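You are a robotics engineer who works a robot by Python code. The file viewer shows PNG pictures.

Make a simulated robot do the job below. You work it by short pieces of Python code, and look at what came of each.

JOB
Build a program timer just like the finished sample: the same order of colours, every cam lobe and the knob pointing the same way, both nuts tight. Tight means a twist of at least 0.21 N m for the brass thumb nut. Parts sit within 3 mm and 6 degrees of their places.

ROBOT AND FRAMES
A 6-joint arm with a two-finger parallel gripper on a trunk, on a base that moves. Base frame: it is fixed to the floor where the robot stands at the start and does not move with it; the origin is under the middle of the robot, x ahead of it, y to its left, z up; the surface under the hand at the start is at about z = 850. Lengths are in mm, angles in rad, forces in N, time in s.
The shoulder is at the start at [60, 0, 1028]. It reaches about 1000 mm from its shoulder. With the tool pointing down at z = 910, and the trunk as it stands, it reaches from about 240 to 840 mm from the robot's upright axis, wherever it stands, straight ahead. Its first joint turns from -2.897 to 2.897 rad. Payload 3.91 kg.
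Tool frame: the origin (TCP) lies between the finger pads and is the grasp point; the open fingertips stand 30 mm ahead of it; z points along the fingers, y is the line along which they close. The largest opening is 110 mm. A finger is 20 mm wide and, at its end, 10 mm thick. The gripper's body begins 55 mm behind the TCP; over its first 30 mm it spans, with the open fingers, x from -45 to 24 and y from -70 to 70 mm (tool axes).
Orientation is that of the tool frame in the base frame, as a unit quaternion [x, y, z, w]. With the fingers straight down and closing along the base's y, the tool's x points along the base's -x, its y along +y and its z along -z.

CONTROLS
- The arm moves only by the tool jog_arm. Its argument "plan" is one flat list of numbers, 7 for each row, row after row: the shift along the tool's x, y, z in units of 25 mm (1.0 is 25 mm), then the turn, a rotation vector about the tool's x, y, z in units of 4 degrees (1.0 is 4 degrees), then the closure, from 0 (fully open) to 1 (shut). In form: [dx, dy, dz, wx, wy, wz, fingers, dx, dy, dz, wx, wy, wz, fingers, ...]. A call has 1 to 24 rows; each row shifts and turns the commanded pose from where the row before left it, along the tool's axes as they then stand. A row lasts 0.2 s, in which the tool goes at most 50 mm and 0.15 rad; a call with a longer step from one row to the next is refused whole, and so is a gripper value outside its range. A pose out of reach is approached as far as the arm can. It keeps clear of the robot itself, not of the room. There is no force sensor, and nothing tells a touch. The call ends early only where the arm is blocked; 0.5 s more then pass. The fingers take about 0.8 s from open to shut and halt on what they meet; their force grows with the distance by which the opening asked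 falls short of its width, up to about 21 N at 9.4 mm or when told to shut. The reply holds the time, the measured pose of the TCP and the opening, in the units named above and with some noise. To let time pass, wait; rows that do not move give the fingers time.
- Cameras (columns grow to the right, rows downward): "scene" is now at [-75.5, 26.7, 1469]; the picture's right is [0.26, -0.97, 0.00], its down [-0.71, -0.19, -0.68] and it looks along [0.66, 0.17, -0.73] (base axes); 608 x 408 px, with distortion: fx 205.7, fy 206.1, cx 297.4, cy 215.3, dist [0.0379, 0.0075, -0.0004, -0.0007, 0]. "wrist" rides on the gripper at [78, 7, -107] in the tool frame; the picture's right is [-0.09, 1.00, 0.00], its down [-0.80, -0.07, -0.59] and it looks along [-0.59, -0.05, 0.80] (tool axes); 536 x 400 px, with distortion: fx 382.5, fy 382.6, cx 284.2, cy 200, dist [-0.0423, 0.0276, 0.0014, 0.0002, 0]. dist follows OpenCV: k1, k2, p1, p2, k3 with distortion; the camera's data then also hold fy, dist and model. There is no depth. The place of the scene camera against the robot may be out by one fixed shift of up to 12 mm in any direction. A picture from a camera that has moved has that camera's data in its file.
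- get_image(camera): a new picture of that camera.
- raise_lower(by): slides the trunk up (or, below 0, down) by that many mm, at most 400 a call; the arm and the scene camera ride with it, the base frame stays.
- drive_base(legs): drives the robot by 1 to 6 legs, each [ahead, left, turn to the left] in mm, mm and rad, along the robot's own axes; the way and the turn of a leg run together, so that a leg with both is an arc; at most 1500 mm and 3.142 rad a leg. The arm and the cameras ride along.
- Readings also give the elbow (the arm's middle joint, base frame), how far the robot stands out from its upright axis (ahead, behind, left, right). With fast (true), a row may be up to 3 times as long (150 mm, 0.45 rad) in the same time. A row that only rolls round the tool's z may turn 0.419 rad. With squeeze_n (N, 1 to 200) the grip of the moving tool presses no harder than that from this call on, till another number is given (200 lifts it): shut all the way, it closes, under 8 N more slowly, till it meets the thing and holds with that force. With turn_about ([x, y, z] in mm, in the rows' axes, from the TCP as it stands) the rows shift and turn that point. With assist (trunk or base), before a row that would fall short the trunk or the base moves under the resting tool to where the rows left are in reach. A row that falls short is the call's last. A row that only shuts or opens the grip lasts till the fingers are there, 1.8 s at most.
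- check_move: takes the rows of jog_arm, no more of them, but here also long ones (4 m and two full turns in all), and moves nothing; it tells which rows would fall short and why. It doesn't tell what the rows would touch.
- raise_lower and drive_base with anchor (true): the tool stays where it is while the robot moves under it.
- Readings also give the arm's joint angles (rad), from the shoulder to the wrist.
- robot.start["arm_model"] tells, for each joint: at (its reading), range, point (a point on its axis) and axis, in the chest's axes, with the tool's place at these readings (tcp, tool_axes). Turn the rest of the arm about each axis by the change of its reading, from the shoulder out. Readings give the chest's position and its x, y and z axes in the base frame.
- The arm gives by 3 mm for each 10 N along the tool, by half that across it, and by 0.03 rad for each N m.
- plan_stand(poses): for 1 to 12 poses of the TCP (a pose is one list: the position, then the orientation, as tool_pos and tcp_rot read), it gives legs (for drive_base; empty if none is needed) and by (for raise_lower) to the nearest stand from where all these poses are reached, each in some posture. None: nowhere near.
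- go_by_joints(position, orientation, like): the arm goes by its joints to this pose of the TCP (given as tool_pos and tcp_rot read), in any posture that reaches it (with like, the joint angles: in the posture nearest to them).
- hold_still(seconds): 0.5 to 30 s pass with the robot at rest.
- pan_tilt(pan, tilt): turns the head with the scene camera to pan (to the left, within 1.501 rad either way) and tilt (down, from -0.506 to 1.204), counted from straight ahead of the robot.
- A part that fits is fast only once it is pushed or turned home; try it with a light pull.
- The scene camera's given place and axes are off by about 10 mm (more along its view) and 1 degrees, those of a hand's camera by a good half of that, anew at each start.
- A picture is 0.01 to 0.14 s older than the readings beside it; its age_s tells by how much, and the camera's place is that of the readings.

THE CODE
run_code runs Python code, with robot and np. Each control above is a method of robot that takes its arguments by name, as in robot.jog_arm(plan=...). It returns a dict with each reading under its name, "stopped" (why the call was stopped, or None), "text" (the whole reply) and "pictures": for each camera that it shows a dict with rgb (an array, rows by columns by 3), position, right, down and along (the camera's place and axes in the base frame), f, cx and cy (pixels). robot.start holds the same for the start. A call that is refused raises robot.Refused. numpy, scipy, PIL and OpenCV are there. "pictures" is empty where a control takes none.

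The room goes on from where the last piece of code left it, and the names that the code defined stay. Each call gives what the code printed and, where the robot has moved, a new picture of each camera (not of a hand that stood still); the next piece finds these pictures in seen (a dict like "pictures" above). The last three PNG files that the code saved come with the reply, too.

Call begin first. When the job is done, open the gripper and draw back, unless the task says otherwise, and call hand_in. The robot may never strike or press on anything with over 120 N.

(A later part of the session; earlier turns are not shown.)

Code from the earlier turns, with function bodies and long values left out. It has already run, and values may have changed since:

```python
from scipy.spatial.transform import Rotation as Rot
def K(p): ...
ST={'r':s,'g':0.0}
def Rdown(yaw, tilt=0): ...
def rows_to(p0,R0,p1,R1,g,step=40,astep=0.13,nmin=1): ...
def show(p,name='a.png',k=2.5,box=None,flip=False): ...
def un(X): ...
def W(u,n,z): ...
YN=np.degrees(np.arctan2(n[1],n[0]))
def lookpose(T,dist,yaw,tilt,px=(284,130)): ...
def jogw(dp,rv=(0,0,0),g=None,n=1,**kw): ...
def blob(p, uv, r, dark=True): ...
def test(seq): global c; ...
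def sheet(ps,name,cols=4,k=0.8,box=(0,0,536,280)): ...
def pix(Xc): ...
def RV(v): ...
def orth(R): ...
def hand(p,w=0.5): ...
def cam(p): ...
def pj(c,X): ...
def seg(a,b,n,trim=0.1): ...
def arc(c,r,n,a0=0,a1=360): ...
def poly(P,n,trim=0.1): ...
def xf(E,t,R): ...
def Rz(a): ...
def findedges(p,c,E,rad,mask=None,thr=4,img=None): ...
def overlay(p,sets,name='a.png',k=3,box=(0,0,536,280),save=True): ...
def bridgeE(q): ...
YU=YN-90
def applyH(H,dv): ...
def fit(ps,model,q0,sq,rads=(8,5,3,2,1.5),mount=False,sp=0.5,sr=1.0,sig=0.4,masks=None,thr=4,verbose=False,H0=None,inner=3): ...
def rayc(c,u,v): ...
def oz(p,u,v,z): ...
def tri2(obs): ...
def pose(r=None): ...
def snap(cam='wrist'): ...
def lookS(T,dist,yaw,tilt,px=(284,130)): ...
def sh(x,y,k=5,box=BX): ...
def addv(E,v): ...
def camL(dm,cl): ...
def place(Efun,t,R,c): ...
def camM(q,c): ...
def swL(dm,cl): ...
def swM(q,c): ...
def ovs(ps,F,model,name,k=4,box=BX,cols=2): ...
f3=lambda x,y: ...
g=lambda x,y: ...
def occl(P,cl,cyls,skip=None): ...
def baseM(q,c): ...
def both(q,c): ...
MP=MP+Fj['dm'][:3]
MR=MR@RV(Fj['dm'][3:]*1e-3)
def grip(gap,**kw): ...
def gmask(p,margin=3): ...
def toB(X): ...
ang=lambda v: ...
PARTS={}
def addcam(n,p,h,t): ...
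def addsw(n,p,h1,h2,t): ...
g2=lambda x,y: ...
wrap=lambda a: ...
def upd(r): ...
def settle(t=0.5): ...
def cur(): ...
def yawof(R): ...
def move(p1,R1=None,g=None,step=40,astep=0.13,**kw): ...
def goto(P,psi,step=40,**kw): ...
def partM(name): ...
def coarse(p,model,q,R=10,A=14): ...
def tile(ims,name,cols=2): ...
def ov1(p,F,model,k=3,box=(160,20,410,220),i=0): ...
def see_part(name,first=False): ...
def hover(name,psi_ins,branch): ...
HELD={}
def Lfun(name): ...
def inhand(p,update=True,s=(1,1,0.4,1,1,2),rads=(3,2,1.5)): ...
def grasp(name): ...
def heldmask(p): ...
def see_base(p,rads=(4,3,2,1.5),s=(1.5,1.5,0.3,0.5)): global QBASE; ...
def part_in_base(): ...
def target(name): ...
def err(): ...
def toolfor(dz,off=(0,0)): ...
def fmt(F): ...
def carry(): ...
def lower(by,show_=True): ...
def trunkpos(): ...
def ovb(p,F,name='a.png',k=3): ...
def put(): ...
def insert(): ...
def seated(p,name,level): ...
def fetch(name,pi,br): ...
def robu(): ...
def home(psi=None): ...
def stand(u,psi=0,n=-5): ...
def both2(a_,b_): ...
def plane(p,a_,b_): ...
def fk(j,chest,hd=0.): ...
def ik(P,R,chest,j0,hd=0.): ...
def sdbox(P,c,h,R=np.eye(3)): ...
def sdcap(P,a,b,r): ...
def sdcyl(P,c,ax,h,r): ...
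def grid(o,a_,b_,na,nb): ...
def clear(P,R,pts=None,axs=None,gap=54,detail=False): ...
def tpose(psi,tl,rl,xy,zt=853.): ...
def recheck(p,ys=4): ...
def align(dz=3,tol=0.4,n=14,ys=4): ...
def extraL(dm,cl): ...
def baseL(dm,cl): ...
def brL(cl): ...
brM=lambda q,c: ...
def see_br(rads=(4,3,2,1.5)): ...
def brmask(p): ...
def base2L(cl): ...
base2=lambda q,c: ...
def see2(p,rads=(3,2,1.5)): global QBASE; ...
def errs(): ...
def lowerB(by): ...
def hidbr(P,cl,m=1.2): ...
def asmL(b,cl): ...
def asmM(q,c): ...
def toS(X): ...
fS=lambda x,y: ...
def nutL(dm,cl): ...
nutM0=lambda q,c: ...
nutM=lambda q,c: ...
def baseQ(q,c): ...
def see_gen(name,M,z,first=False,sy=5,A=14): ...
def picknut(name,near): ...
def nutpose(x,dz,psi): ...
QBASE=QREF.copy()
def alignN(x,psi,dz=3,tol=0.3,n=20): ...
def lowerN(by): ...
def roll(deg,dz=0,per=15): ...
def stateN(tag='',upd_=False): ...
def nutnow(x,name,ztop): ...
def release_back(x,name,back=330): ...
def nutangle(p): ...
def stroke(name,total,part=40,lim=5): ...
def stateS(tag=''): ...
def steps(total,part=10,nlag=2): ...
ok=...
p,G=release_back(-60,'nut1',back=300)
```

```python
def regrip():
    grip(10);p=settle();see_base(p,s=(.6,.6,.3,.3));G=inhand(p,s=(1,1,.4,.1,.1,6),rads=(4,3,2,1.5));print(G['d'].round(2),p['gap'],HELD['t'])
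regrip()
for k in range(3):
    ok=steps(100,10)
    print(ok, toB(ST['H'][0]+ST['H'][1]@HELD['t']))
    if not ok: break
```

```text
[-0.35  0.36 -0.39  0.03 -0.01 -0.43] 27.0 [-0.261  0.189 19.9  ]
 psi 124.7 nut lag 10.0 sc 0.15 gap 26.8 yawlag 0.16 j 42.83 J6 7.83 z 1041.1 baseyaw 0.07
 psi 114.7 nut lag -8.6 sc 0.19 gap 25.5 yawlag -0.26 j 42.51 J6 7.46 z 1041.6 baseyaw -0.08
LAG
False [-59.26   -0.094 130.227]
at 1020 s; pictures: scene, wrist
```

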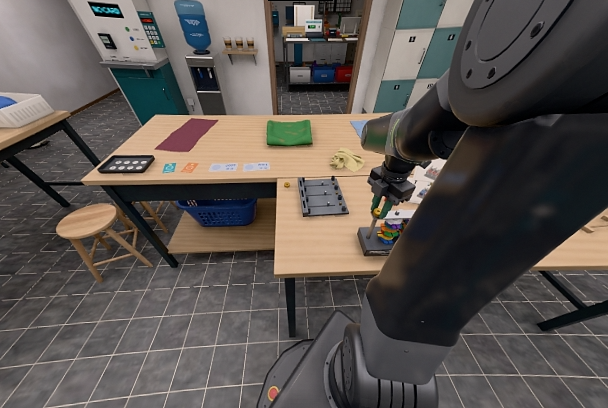

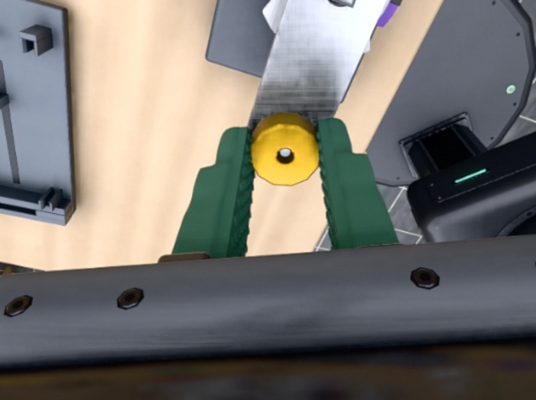

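```python
ps=[]
for k in range(12):
    roll(5);p,a_,t=stateS();ps.append(p)
sheet(ps,'a.png',cols=4,k=2.5,box=(225,95,345,195))
```

```text
psi 109.7 nut lag 1.8 sc 0.16 gap 25.1 yawlag -0.05 j 42.70 J6 7.65 z 1042.1 baseyaw -0.02
 psi 104.7 nut lag 3.4 sc 0.15 gap 25.1 yawlag 0.22 j 43.00 J6 7.95 z 1041.8 baseyaw 0.05
 psi 99.7 nut lag 1.8 sc 0.15 gap 25.1 yawlag -0.09 j 42.67 J6 7.62 z 1041.7 baseyaw 0.13
 psi 94.7 nut lag 2.0 sc 0.16 gap 25.1 yawlag 0.23 j 43.00 J6 7.93 z 1041.5 baseyaw 0.20
 psi 89.7 nut lag 1.9 sc 0.14 gap 25.1 yawlag -0.04 j 42.73 J6 7.65 z 1041.9 baseyaw 0.25
 psi 84.7 nut lag 2.1 sc 0.17 gap 25.1 yawlag 0.29 j 43.03 J6 7.96 z 1041.0 baseyaw 0.19
 psi 79.7 nut lag 2.6 sc 0.15 gap 25.1 yawlag 0.05 j 42.70 J6 8.03 z 1040.9 baseyaw 0.26
 psi 74.7 nut lag 3.4 sc 0.17 gap 25.1 yawlag 0.01 j 42.72 J6 8.04 z 1041.1 baseyaw 0.24
 psi 69.7 nut lag 1.4 sc 0.17 gap 25.1 yawlag 0.06 j 42.78 J6 8.06 z 1041.6 baseyaw 0.28
 psi 64.7 nut lag 2.1 sc 0.19 gap 25.1 yawlag -0.04 j 42.68 J6 7.96 z 1041.0 baseyaw 0.20
 psi 59.7 nut lag 3.9 sc 0.20 gap 25.1 yawlag 0.42 j 43.21 J6 8.38 z 1040.6 baseyaw 0.12
 psi 54.7 nut lag 3.9 sc 0.17 gap 25.1 yawlag 0.06 j 42.93 J6 8.05 z 1041.4 baseyaw 0.09
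at 1033 s; pictures: scene, wrist, a.png
```

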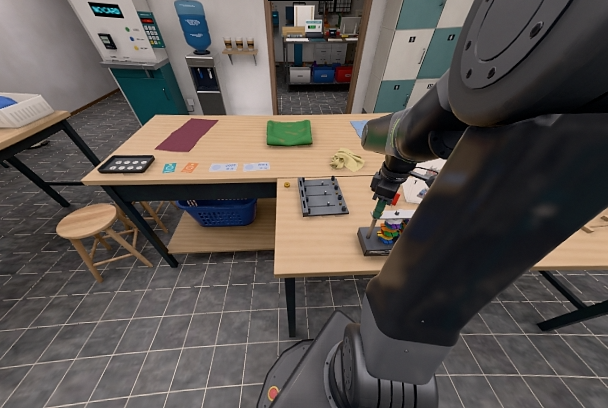

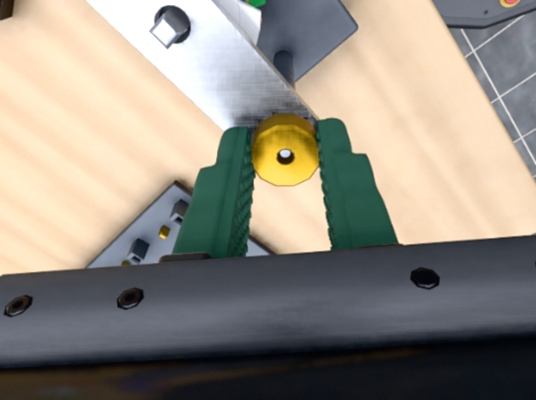

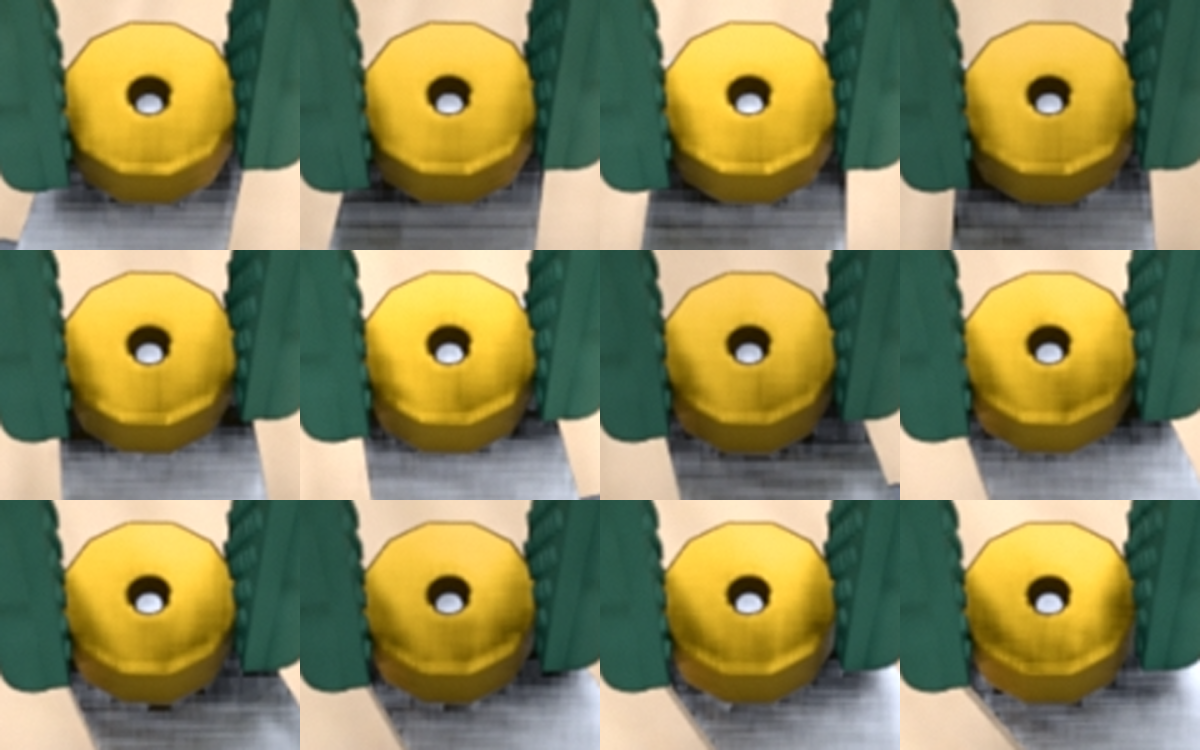

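```python
ps=[];LOG=[]
for k in range(16):
    roll(5);p,a_,t=stateS();ps.append(p)
sheet(ps,'a.png',cols=4,k=2.5,box=(225,95,345,195))
```

```text
psi 49.7 nut lag 4.4 sc 0.14 gap 25.2 yawlag 0.14 j 43.06 J6 8.18 z 1040.3 baseyaw -0.09
 psi 44.7 nut lag 3.3 sc 0.17 gap 25.2 yawlag 0.23 j 43.02 J6 8.14 z 1040.6 baseyaw -0.06
 psi 39.7 nut lag 4.9 sc 0.23 gap 25.2 yawlag 0.17 j 42.86 J6 7.98 z 1041.0 baseyaw -0.01
 psi 34.7 nut lag 4.2 sc 0.18 gap 25.2 yawlag 0.30 j 43.05 J6 8.17 z 1041.4 baseyaw -0.05
 psi 29.7 nut lag 3.9 sc 0.19 gap 25.2 yawlag 0.34 j 43.12 J6 8.12 z 1041.0 baseyaw -0.12
 psi 24.7 nut lag 8.4 sc 0.18 gap 26.3 yawlag 0.03 j 42.74 J6 7.74 z 1041.7 baseyaw -0.10
 psi 19.7 nut lag 14.6 sc 0.20 gap 26.5 yawlag 0.06 j 42.75 J6 7.75 z 1041.1 baseyaw -0.09
 psi 14.7 nut lag -12.5 sc 0.18 gap 27.1 yawlag 0.14 j 42.84 J6 8.06 z 1040.8 baseyaw 0.01
 psi 9.7 nut lag -8.3 sc 0.19 gap 27.1 yawlag -0.05 j 42.63 J6 7.84 z 1041.1 baseyaw 0.07
 psi 4.7 nut lag -4.1 sc 0.27 gap 27.1 yawlag 0.15 j 42.87 J6 7.97 z 1040.9 baseyaw 0.03
 psi -0.3 nut lag 1.6 sc 0.25 gap 27.0 yawlag 0.14 j 42.82 J6 7.87 z 1041.3 baseyaw 0.00
 psi -5.3 nut lag 13.5 sc 0.27 gap 26.5 yawlag 0.01 j 42.77 J6 7.77 z 1041.1 baseyaw -0.08
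 psi -10.3 nut lag 12.8 sc 0.17 gap 25.8 yawlag -0.18 j 42.55 J6 7.44 z 1040.9 baseyaw 0.00
 psi -15.3 nut lag 11.4 sc 0.29 gap 25.5 yawlag 0.20 j 42.99 J6 7.86 z 1040.2 baseyaw -0.07
 psi -20.3 nut lag -10.1 sc 0.17 gap 25.5 yawlag 0.19 j 42.88 J6 7.93 z 1040.5 baseyaw -0.05
 psi -25.3 nut lag -4.9 sc 0.16 gap 26.3 yawlag 0.23 j 43.00 J6 7.95 z 1040.5 baseyaw -0.09
at 1050 s; pictures: scene, wrist, a.png
```

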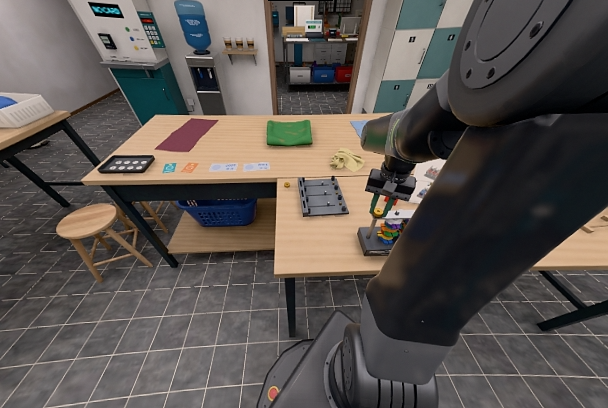

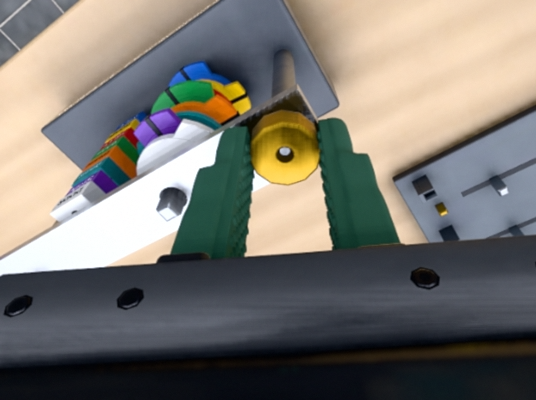

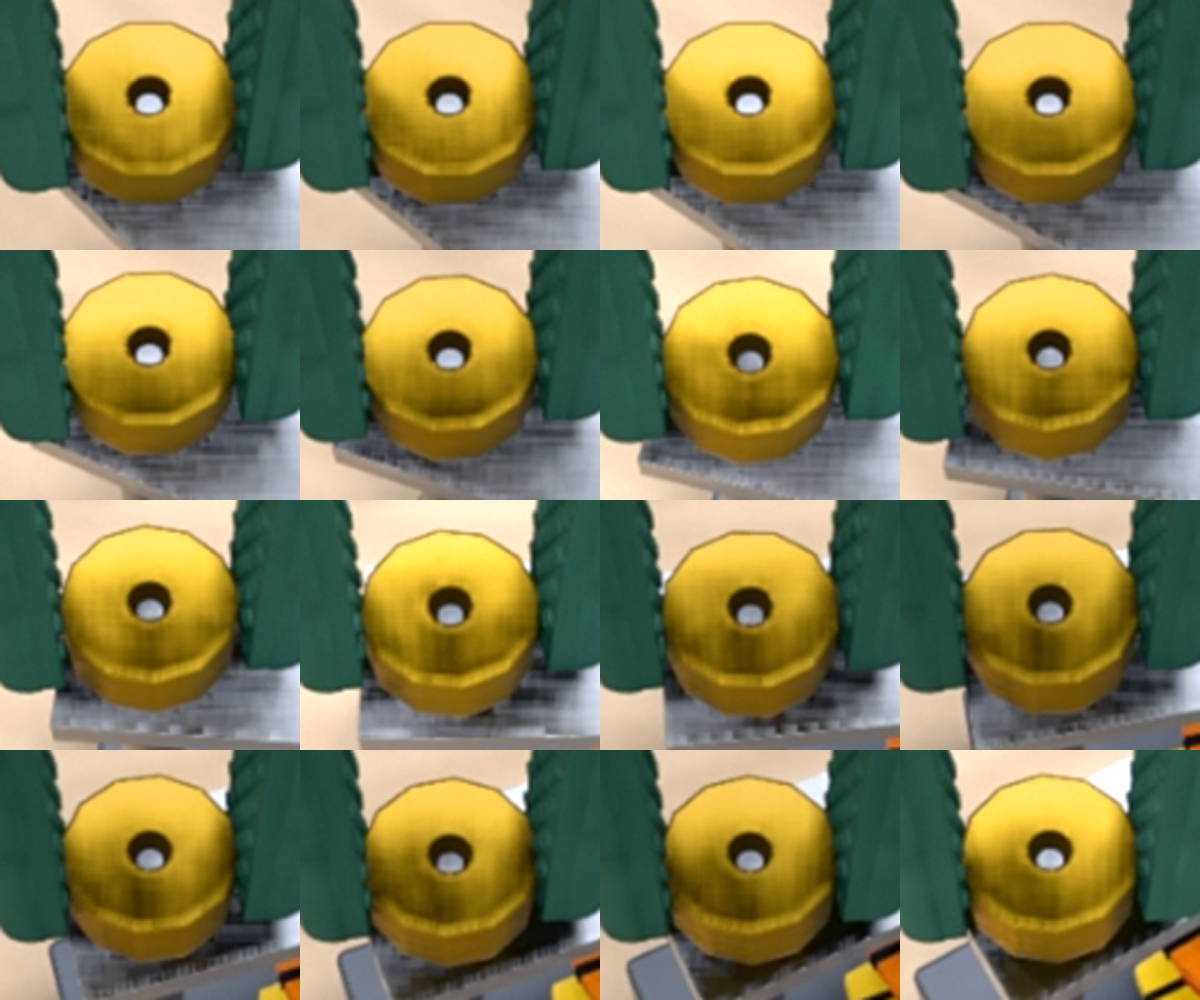

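```python
def rd(n=4):
    J=[];Y=[];g=[]
    for i in range(n):
        r=upd(robot.hold_still(seconds=0.5));J.append(r['joint angles']);Y.append(yawof(Rot.from_quat(r['tcp_rot']).as_matrix()));g.append(r['finger_gap'])
    J=np.degrees(np.mean(J,0));return -J[-1]-J[0]-J[4]*np.cos(np.radians(J[5])),np.mean(Y),J[-1],np.mean(g)
a=rd();print('gripped',np.round(a,2))
HELD['R']=HELD['R']@Rz(a_)
grip(37);b=rd();print('open',np.round(b,2))
p,G=release_back(-60,'nut1',back=60)
print(ST['psi'])
tile([ov1(p,G,nutM)],'a.png',1)
```

```text
gripped [ 17.63 -25.07  17.42  26.3 ]
open [ 17.63 -25.07  17.48  36.9 ]
Traceback (most recent call last):
  File "code100", line 9, in <module>
    p,G=release_back(-60,'nut1',back=60)
        ~~~~~~~~~~~~^^^^^^^^^^^^^^^^^^^^
  File "code84", line 9, in release_back
    hp,hR=ST['H'];top=hp+hR@HELD['t'];PARTS[name]=np.r_[top,ang((hR@HELD['R'])[:,0])];zt=toB(top)[2]
    ^^^^^
TypeError: cannot unpack non-iterable NoneType object
at 1055 s; pictures: scene, wrist
```

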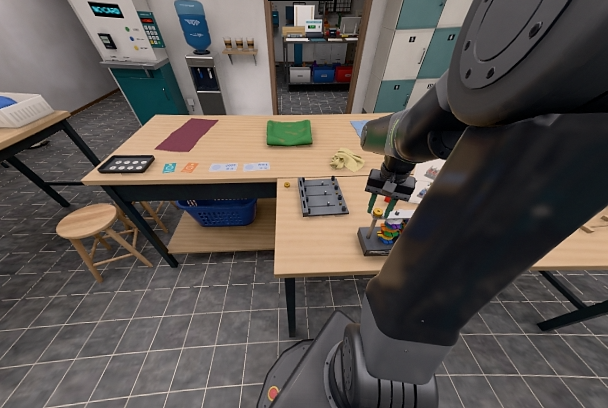

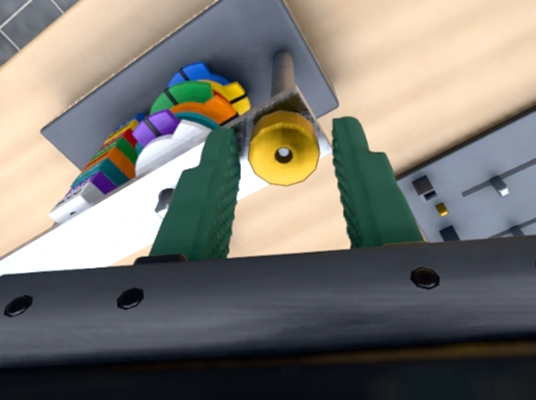

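```python
p=settle();see_base(p)
p,G=release_back(-60,'nut1',back=120)
print(ST['psi'],'nut abs',(PARTS['nut1'][3]-QBASE[3])%30)
regrip()
ps=[]
for k in range(20):
    roll(5);p,a_,t=stateS();ps.append(p)
sheet(ps,'a.png',cols=5,k=2.2,box=(225,95,345,195))
```

```text
nut [-60.52  -0.59 129.47] rel [ 1.27 -0.28 18.68] flat off 14.6 med 0.24 81/90 base med 0.11 58/67 0.305
nut [-59.77  -0.02 129.84] rel [ 0.12  1.26 19.35] flat off 14.4 med 0.26 89/95 base med 0.19 44/45 -1.789
nut [-59.41  -0.06 130.05] rel [ 0.71  0.39 19.76] flat off 0.7 med 0.26 82/90 base med 0.18 37/37 -2.039
nut [-59.62  -0.14 129.49] rel [-0.13 -0.52 20.42] flat off 0.4 med 0.23 80/90 base med 0.15 37/38 -2.042
nut [-59.6   -0.13 129.53] rel [-0.14 -0.54 20.42] flat off 0.6 med 0.20 79/90 base med 0.14 37/38 -2.042
nut [-59.49  -0.18 129.62] rel [ 0.51  0.51 21.31] flat off 1.0 med 0.30 80/90 base med 0.15 34/38 -2.039
nut [-59.53  -0.15 129.72] rel [ 0.25 -0.25 19.83] flat off -0.5 med 0.25 81/89 base med 0.13 34/37 -2.058
110.21118517135753 nut abs 19.558359440679503
[ 0.59  0.44  0.2  -0.03  0.03  0.22] 26.1 [ 0.837  0.195 20.026]
 psi 105.2 nut lag 3.4 sc 0.12 gap 26.5 yawlag -0.00 j 42.74 J6 8.06 z 1041.4 baseyaw 0.07
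 psi 100.2 nut lag 7.0 sc 0.13 gap 26.8 yawlag 0.36 j 43.01 J6 8.36 z 1041.7 baseyaw 0.16
 psi 95.2 nut lag 13.4 sc 0.15 gap 27.0 yawlag 0.15 j 42.86 J6 7.98 z 1040.7 baseyaw 0.24
 psi 90.2 nut lag -10.8 sc 0.16 gap 27.0 yawlag 0.15 j 42.99 J6 8.11 z 1040.8 baseyaw 0.29
 psi 85.2 nut lag -7.6 sc 0.18 gap 27.1 yawlag -0.09 j 42.60 J6 7.67 z 1040.7 baseyaw 0.20
 psi 80.2 nut lag -2.0 sc 0.20 gap 26.5 yawlag -0.10 j 42.61 J6 7.57 z 1040.2 baseyaw 0.35
 psi 75.2 nut lag 0.5 sc 0.24 gap 25.6 yawlag -0.28 j 42.48 J6 7.41 z 1040.7 baseyaw 0.33
 psi 70.2 nut lag 8.6 sc 0.21 gap 25.2 yawlag 0.33 j 43.01 J6 7.88 z 1041.0 baseyaw 0.34
 psi 65.2 nut lag 12.0 sc 0.20 gap 25.5 yawlag 0.08 j 42.85 J6 8.01 z 1040.6 baseyaw 0.35
 psi 60.2 nut lag -13.0 sc 0.17 gap 26.2 yawlag 0.04 j 42.76 J6 8.09 z 1040.5 baseyaw 0.23
 psi 55.2 nut lag -10.0 sc 0.17 gap 26.6 yawlag 0.00 j 42.71 J6 7.99 z 1040.6 baseyaw 0.04
 psi 50.2 nut lag -5.0 sc 0.15 gap 27.0 yawlag 0.39 j 43.08 J6 8.40 z 1040.7 baseyaw 0.05
 psi 45.2 nut lag -0.1 sc 0.15 gap 27.3 yawlag 0.02 j 42.72 J6 8.19 z 1041.3 baseyaw 0.04
 psi 40.2 nut lag 8.8 sc 0.23 gap 27.0 yawlag 0.23 j 43.02 J6 8.09 z 1041.4 baseyaw -0.03
 psi 35.2 nut lag 10.2 sc 0.24 gap 26.7 yawlag 0.08 j 42.76 J6 7.88 z 1041.0 baseyaw 0.01
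 psi 30.2 nut lag -14.1 sc 0.20 gap 26.1 yawlag -0.07 j 42.61 J6 7.89 z 1040.7 baseyaw -0.03
 psi 25.2 nut lag -10.4 sc 0.19 gap 25.6 yawlag -0.38 j 42.44 J6 7.79 z 1041.0 baseyaw -0.13
 psi 20.2 nut lag -9.0 sc 0.23 gap 25.4 yawlag 0.21 j 43.05 J6 8.21 z 1041.0 baseyaw -0.05
 psi 15.2 nut lag -1.4 sc 0.24 gap 25.9 yawlag 0.51 j 43.18 J6 8.51 z 1040.9 baseyaw -0.07
 psi 10.2 nut lag 2.5 sc 0.23 gap 26.3 yawlag 0.19 j 42.95 J6 8.30 z 1040.5 baseyaw -0.13
at 1086 s; pictures: scene, wrist, a.png
```

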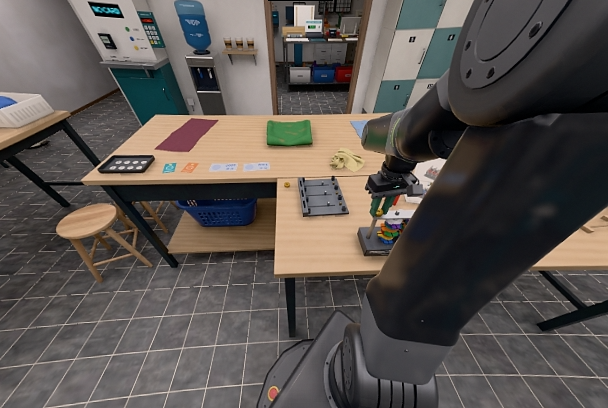

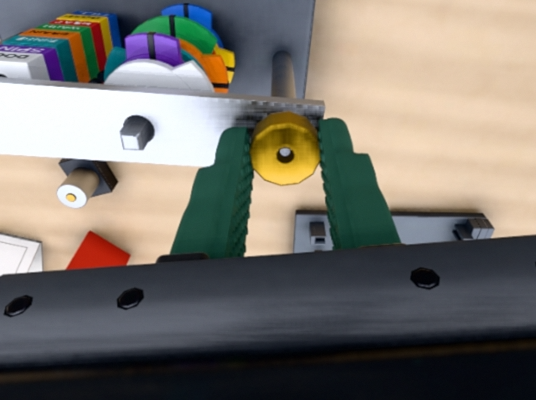

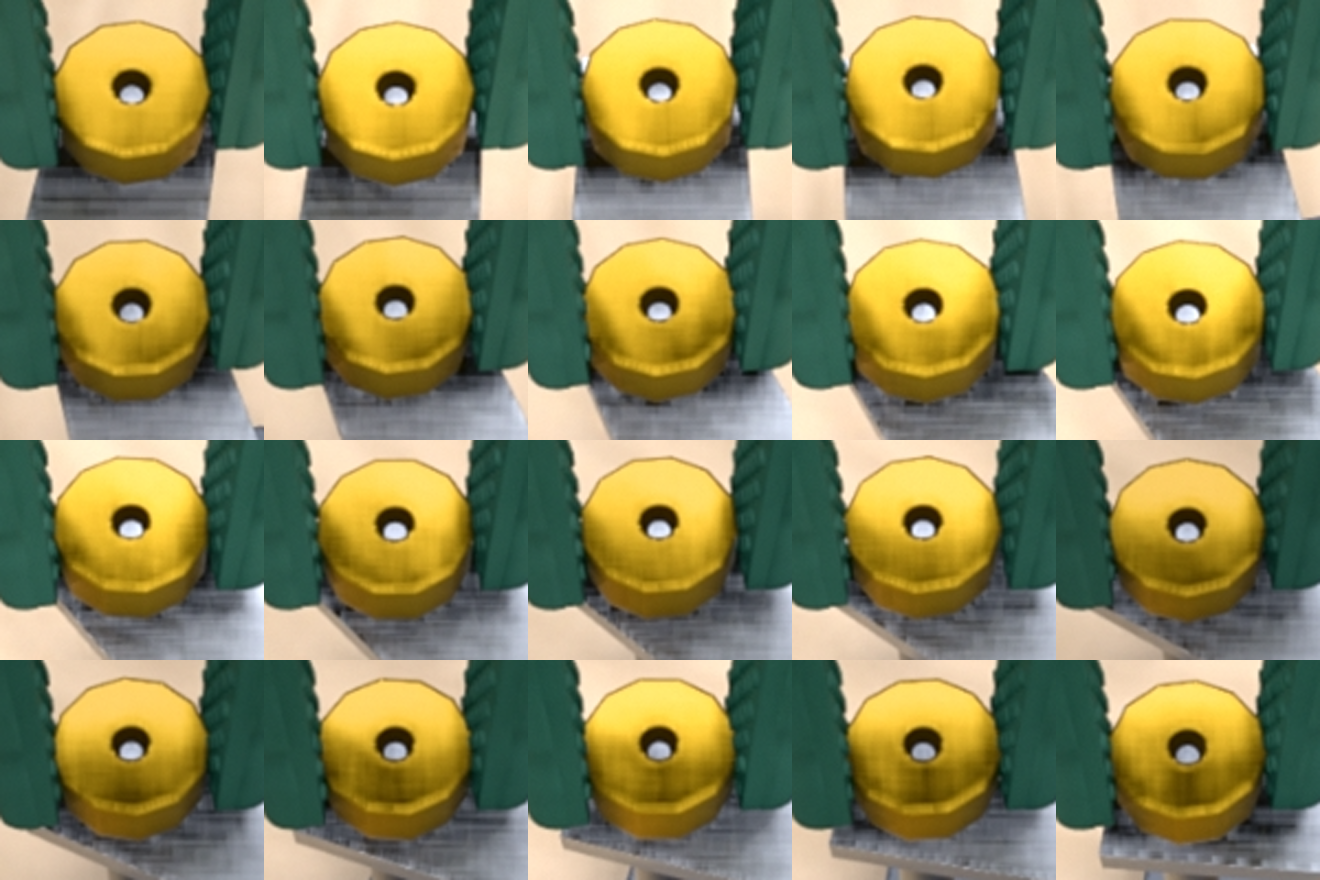

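```python
def nutabs(x,name,n=3):
    A=[]
    for i in range(n):
        p=settle();F=see_base(p,s=(.6,.6,.3,.3));H=F['H'][0];best=None
        for y0 in (0,10,20):
            q=np.r_[QBASE[:3]+Rz(QBASE[3])@[x,0,129.4],QBASE[3]+y0]
            G=fit([p],nutM,q,[.4,.4,1,8],rads=(3,2,1.5),sp=1e-3,sr=1e-3,H0=[H]);sc=np.mean(np.minimum(np.abs(np.concatenate(G['res'])),1)**2)
            if best is None or sc<best[0]: best=(sc,G)
        G=best[1];A.append((G['q'][3]-QBASE[3])%30)
    PARTS[name]=G['q'].copy();rel=H[1].T@(G['q'][:3]-H[0]);HELD.update(t=rel.copy(),R=H[1].T@Rz(G['q'][3]))
    print('abs',np.round(A,1),'rel',rel.round(2),'top',toB(G['q'][:3]).round(2),'base',un(QBASE[:3]).round(2),round(QBASE[3]-YU,2));return p,G,rel
grip(37);roll(-95,per=22);p,G,rel=nutabs(-60,'nut1');ims=[ov1(p,G,nutM)]
jogw(ST['H'][1]@((rel-[0,0,19.5])*[.8,.8,.8]));p,G,rel=nutabs(-60,'nut1',1)
grip(0);roll(135,per=8);p,a_,t=stateS()
grip(37);roll(-135,per=22);p,G,rel=nutabs(-60,'nut1');ims.append(ov1(p,G,nutM))
tile(ims,'a.png')
```

```text
abs [12.5 12.3 12.5] rel [-0.08 -0.52 18.62] top [-59.5   -0.07 130.28] base [111.51 399.46 891.6 ] 0.05
abs [12.7] rel [-0.25  0.2  19.42] top [-59.54  -0.07 130.12] base [111.6  399.05 891.51] 0.11
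 psi -29.8 nut lag 11.6 sc 0.32 gap 25.4 yawlag 0.02 j 42.79 J6 7.79 z 1041.3 baseyaw -0.08
abs [10.2 10.2 10.1] rel [ 0.35  0.11 20.72] top [-59.32  -0.08 130.52] base [111.1  398.99 891.61] 0.08
at 1099 s; pictures: scene, wrist, a.png
```

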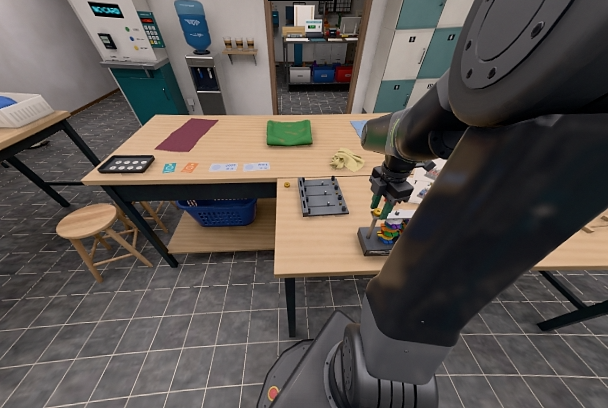

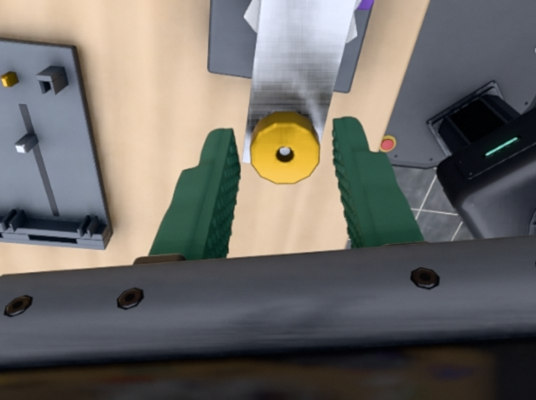

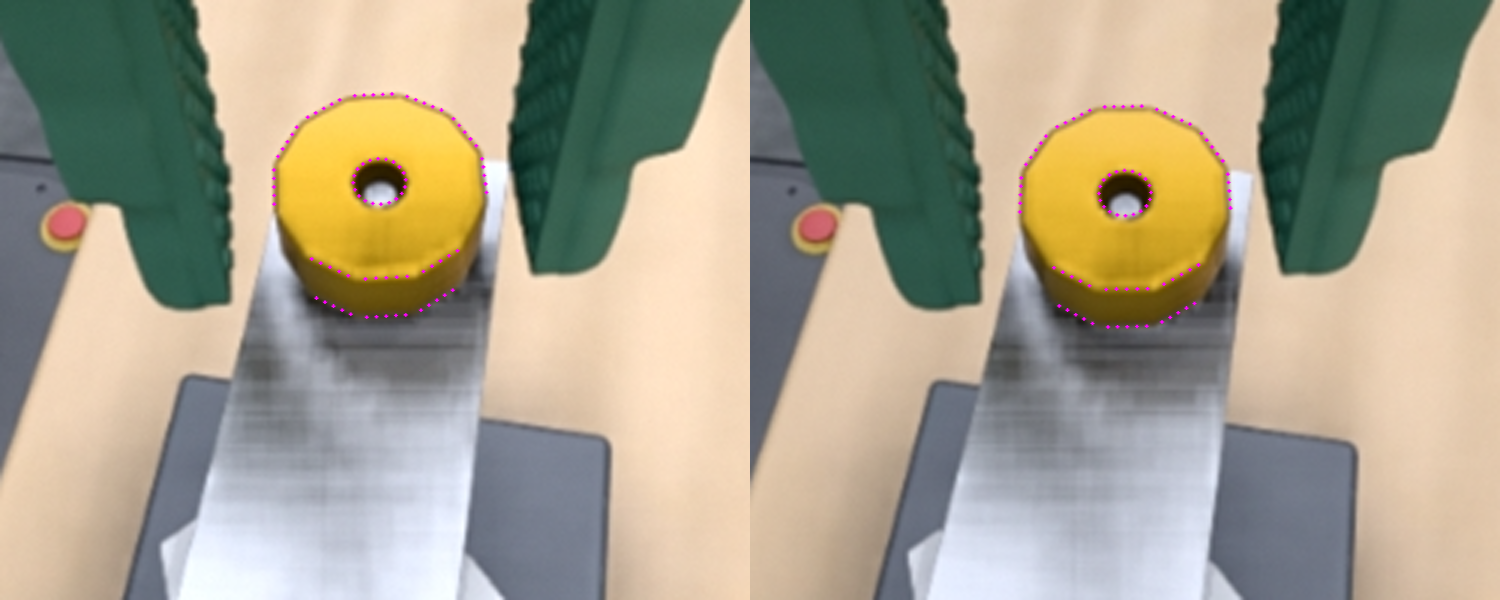

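```python
move(cur()[0]+[0,0,60],step=15)
goto(cur()[0],0)
T=QBASE[:3]+Rz(QBASE[3])@[-60,0,114]
for yw in (0,-30,-60,-90):
    for tilt in (45,):
        P,R=lookpose(T,185,YN+yw,tilt,(284,150))
        p0,R0=cur();rows=rows_to(p0,R0,P,R,ST['g'])
        dp=R0.T@(P-p0)/25;rv=np.degrees(Rot.from_matrix(R0.T@R).as_rotvec())/4
        r=robot.check_move(plan=[float(x) for x in np.r_[dp,rv,ST['g']]])
        print(yw,tilt,'tcp',un(P).round(),'tip',un(P+R[:,2]*30).round(),'cam',un(P+R@MP).round(),'along',(R@MR)[:,2].round(2),r['text'][:200])
```

```text
0 45 tcp [  50.  350. 1033.] tip [  50.  371. 1011.] cam [  43.  221. 1057.] along [ 0.75  0.64 -0.15] every row is in reach
-30 45 tcp [  25.  357. 1033.] tip [  36.  376. 1011.] cam [ -45.  249. 1057.] along [ 0.97  0.18 -0.15] every row is in reach
-60 45 tcp [   8.  376. 1033.] tip [  26.  386. 1011.] cam [-107.  317. 1057.] along [ 0.93 -0.33 -0.15] every row is in reach
-90 45 tcp [   2.  400. 1033.] tip [  23.  400. 1011.] cam [-126.  407. 1057.] along [ 0.64 -0.75 -0.15] every row is in reach
at 1104 s; pictures: scene, wrist
```

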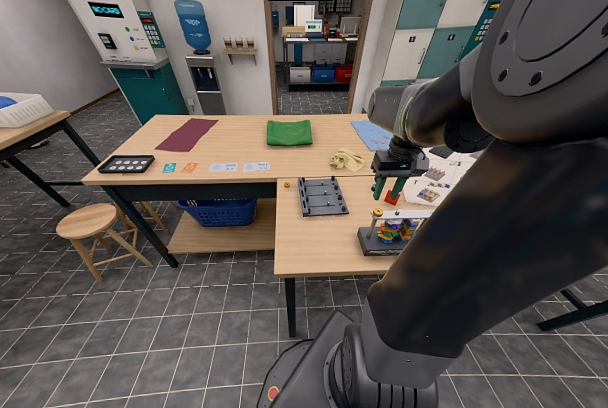

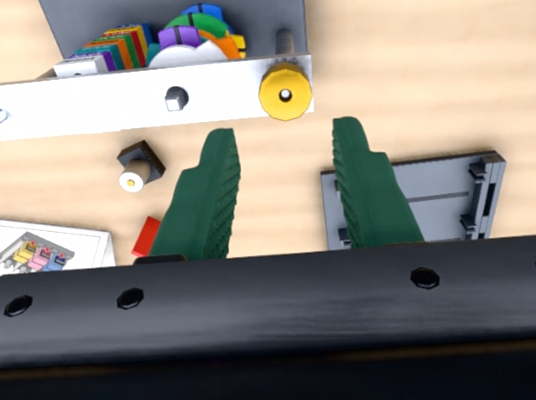

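```python
ST['g']=1-60/110
P,R=lookpose(T,205,YN-45,55,(284,150));print(un(P).round(),un(P+R[:,2]*30).round(),un(P+R@MP).round())
move(np.r_[P[:2],1100],Rdown(YN-45,30))
move(P+[0,0,40],R)
move(P,R,step=15);pn1=settle()
show(pn1,'a.png',k=5,box=(180,70,400,230),flip=True)
```

```text
[  -2.  349. 1026.] [  15.  366. 1009.] [ -99.  261. 1027.]
at 1110 s; pictures: scene, wrist, a.png
```

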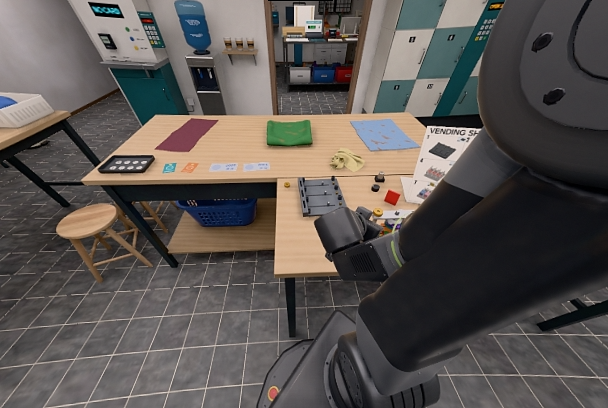

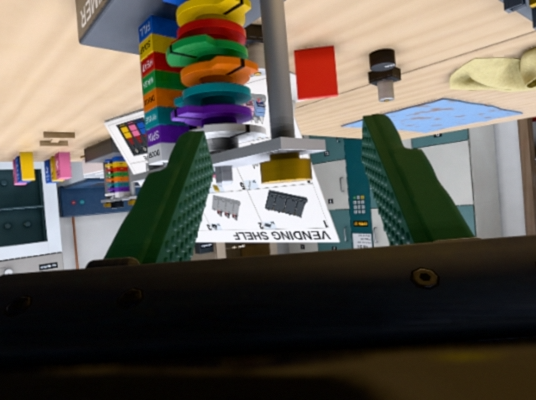

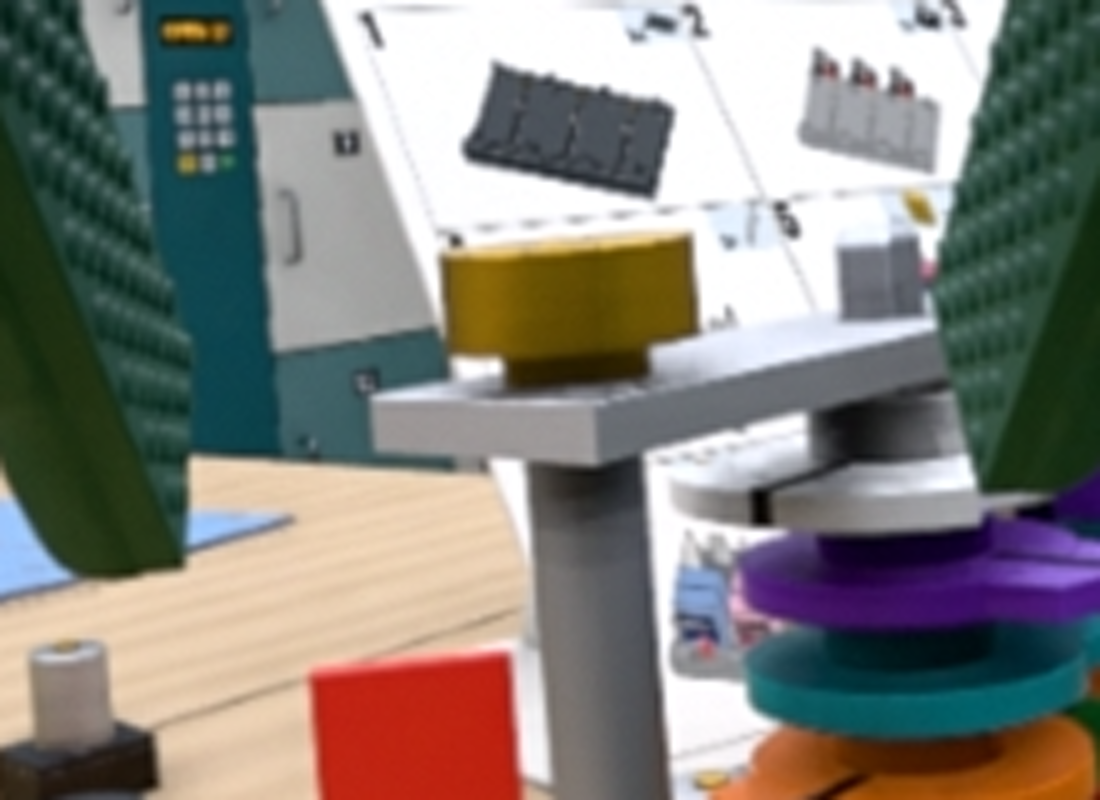

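```python
move(P+[0,0,40],R,step=20)
move(np.r_[P[:2],1110],Rdown(YN-45,0));ST['psi']=-45
print(trunkpos())
upd(robot.raise_lower(by=7.0));print(trunkpos())
PARTS['nut2']=np.r_[W(-224.3,747,864.5),YU+0]
goto(W(-100,560,1100),45)
goto(np.r_[PARTS['nut2'][:2],1000],90);p=settle()
show(p,'a.png',k=2,flip=True)
```

```text
105.0
98.0
at 1120 s; pictures: scene, wrist, a.png
```

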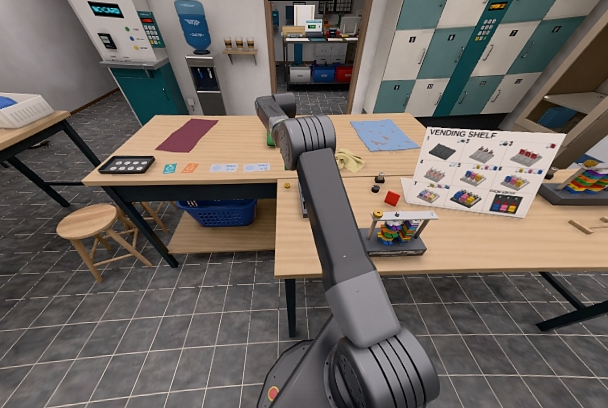

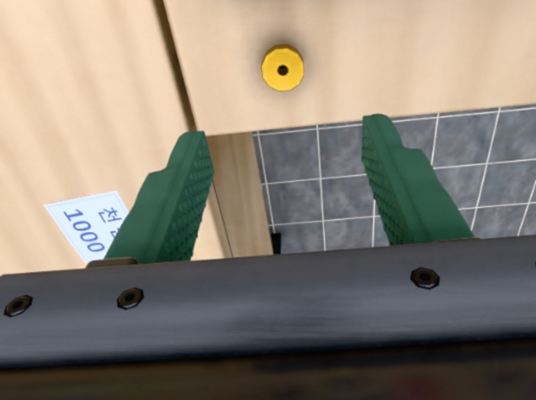

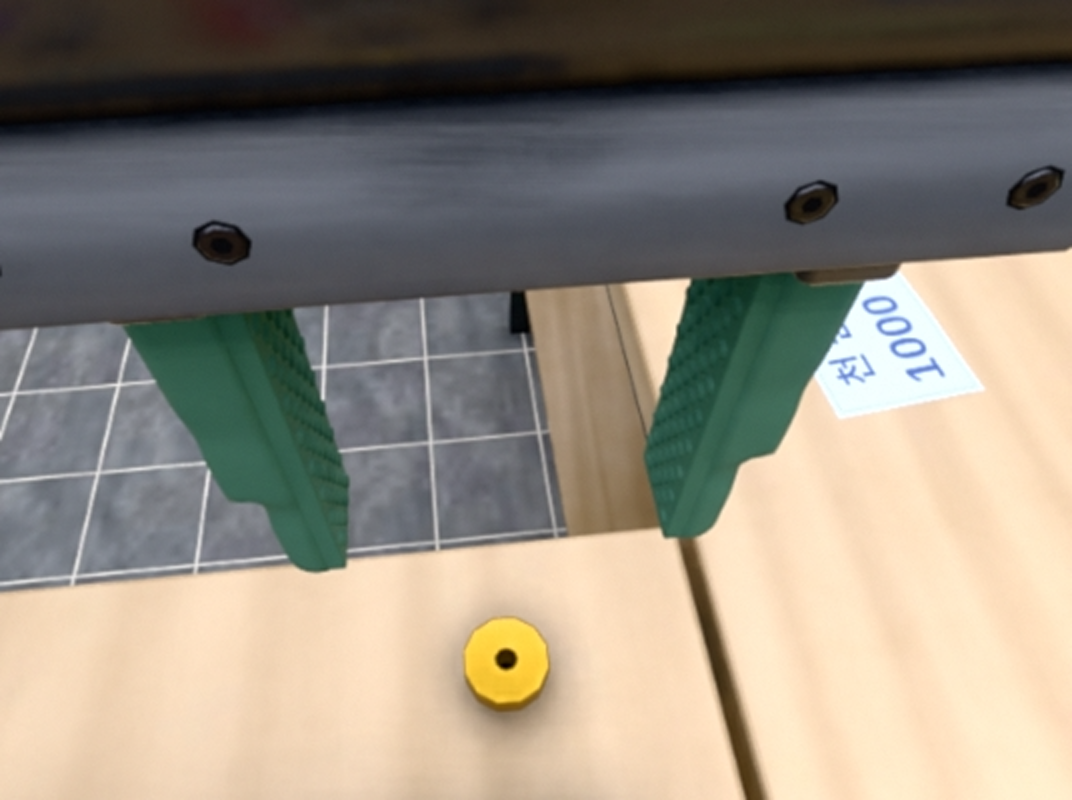

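```python
ims=picknut('nut2',90);tile(ims,'a.png')
```

```text
nut2 at [-225.   747.   863.8] dir -2.3 rel [ 0.46 -1.53 66.65] med 0.29 83/85
nut2 at [-225.2  747.   863.7] dir -2.6 rel [ 0.07  1.04 38.24] med 0.26 81/85
nut2 at [-225.9  747.5  863.6] dir -2.4 rel [ 0.33  0.29 19.65] med 0.27 89/89
closed 27.0 [ 0.381  0.076 19.757] [0.049 0.076 0.107 0.048 0.197 0.576] med 0.23 73/74
lifted 27.0 [ 0.451  0.125 19.574] [ 0.069  0.049 -0.183  0.109  0.22  -0.38 ] med 0.17 73/74
at 1127 s; pictures: scene, wrist, a.png
```

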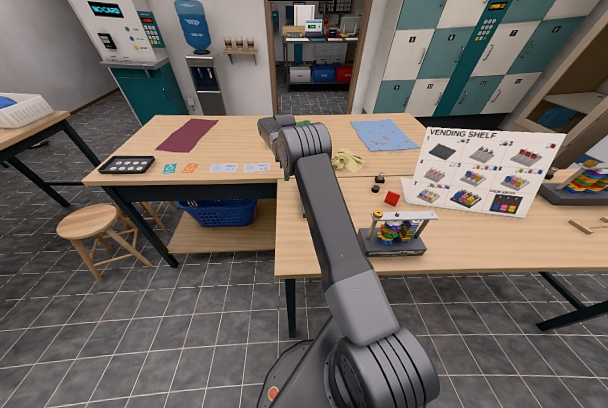

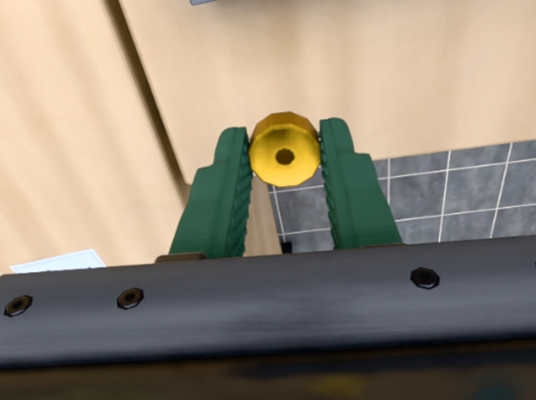

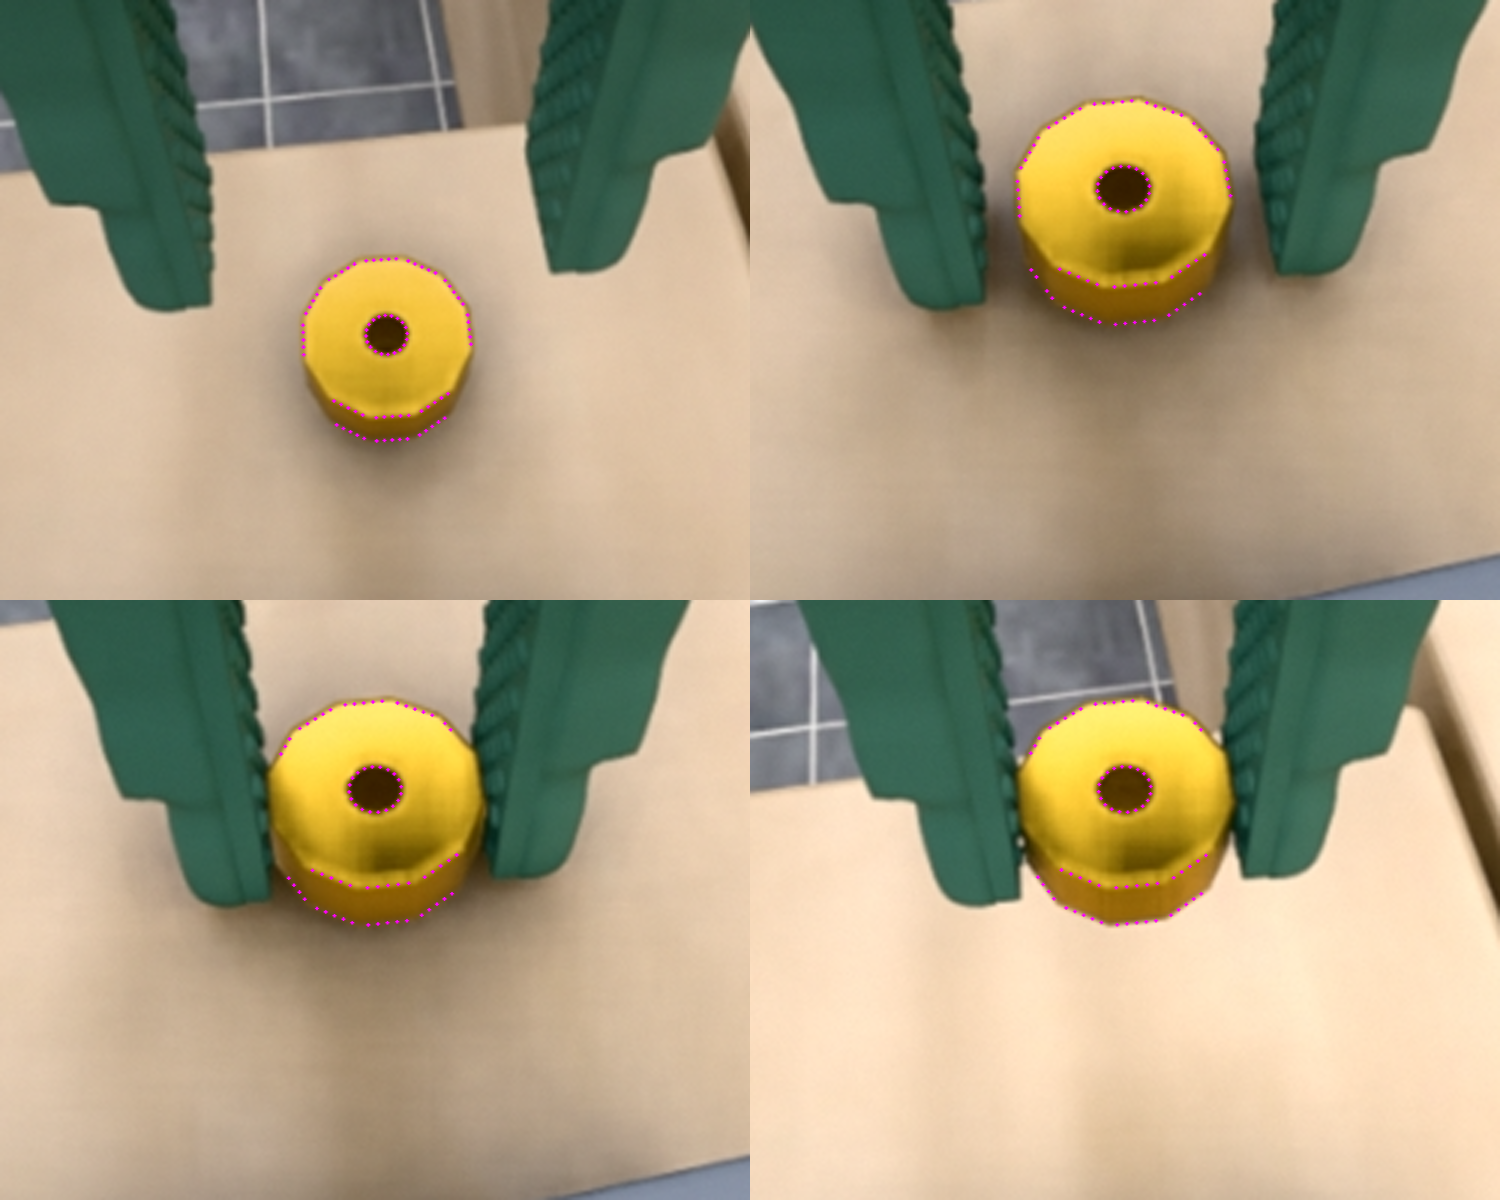

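```python
move(cur()[0]+[0,0,-44],step=12)
p=settle();hp,hR=ST['H'];print((hp+hR@HELD['t'])[2])
move(cur()[0]+[0,0,-((hp+hR@HELD['t'])[2]-864.0)],step=3)
p=settle();hp,hR=ST['H'];print((hp+hR@HELD['t'])[2]);PARTS['nut2']=np.r_[hp+hR@HELD['t'],ang((hR@HELD['R'])[:,0])]
grip(36);roll(-22.5,per=8)
for it in range(10):
    p,F,rel=see_gen('nut2',nutM,864.2)
    if abs(rel[0])<0.35 and abs(rel[1])<0.7 and abs(rel[2]-20)<0.9: break
    jogw(ST['H'][1]@((rel-[0,0,20])*[.7,.7,.5]))
H=F['H'][0];HELD.clear();HELD.update(name='nut2',t=rel*[1,0,1],R=H[1].T@Rz(PARTS['nut2'][3]),h=15)
grip(10);p=settle();G=inhand(p,s=(1,1,0.25,.3,.3,5));print('closed',p['gap'],HELD['t'],G['d'],fmt(G));ims=[ov1(p,G,G['M'])]
move(cur()[0]+[0,0,50],step=15);p=settle();G=inhand(p,s=(.5,.5,0.3,.5,.5,2));print('lifted',p['gap'],HELD['t'],G['d'],fmt(G));ims.append(ov1(p,G,G['M']))
tile(ims,'a.png')
```

```text
868.6175322371046
863.785048915917
nut2 at [-225.3  746.1  863.3] dir -2.0 rel [-0.07  1.04 19.96] med 0.30 83/90
nut2 at [-225.7  746.2  863.4] dir -2.1 rel [ 0.23  0.44 20.06] med 0.26 90/90
closed 25.1 [ 0.314  0.079 20.142] [ 0.082  0.079  0.08  -0.027  0.24  -0.659] med 0.24 74/75
lifted 25.1 [ 0.414  0.137 19.977] [ 0.1    0.058 -0.165  0.13   0.414 -0.27 ] med 0.22 70/72
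at 1137 s; pictures: scene, wrist, a.png
```

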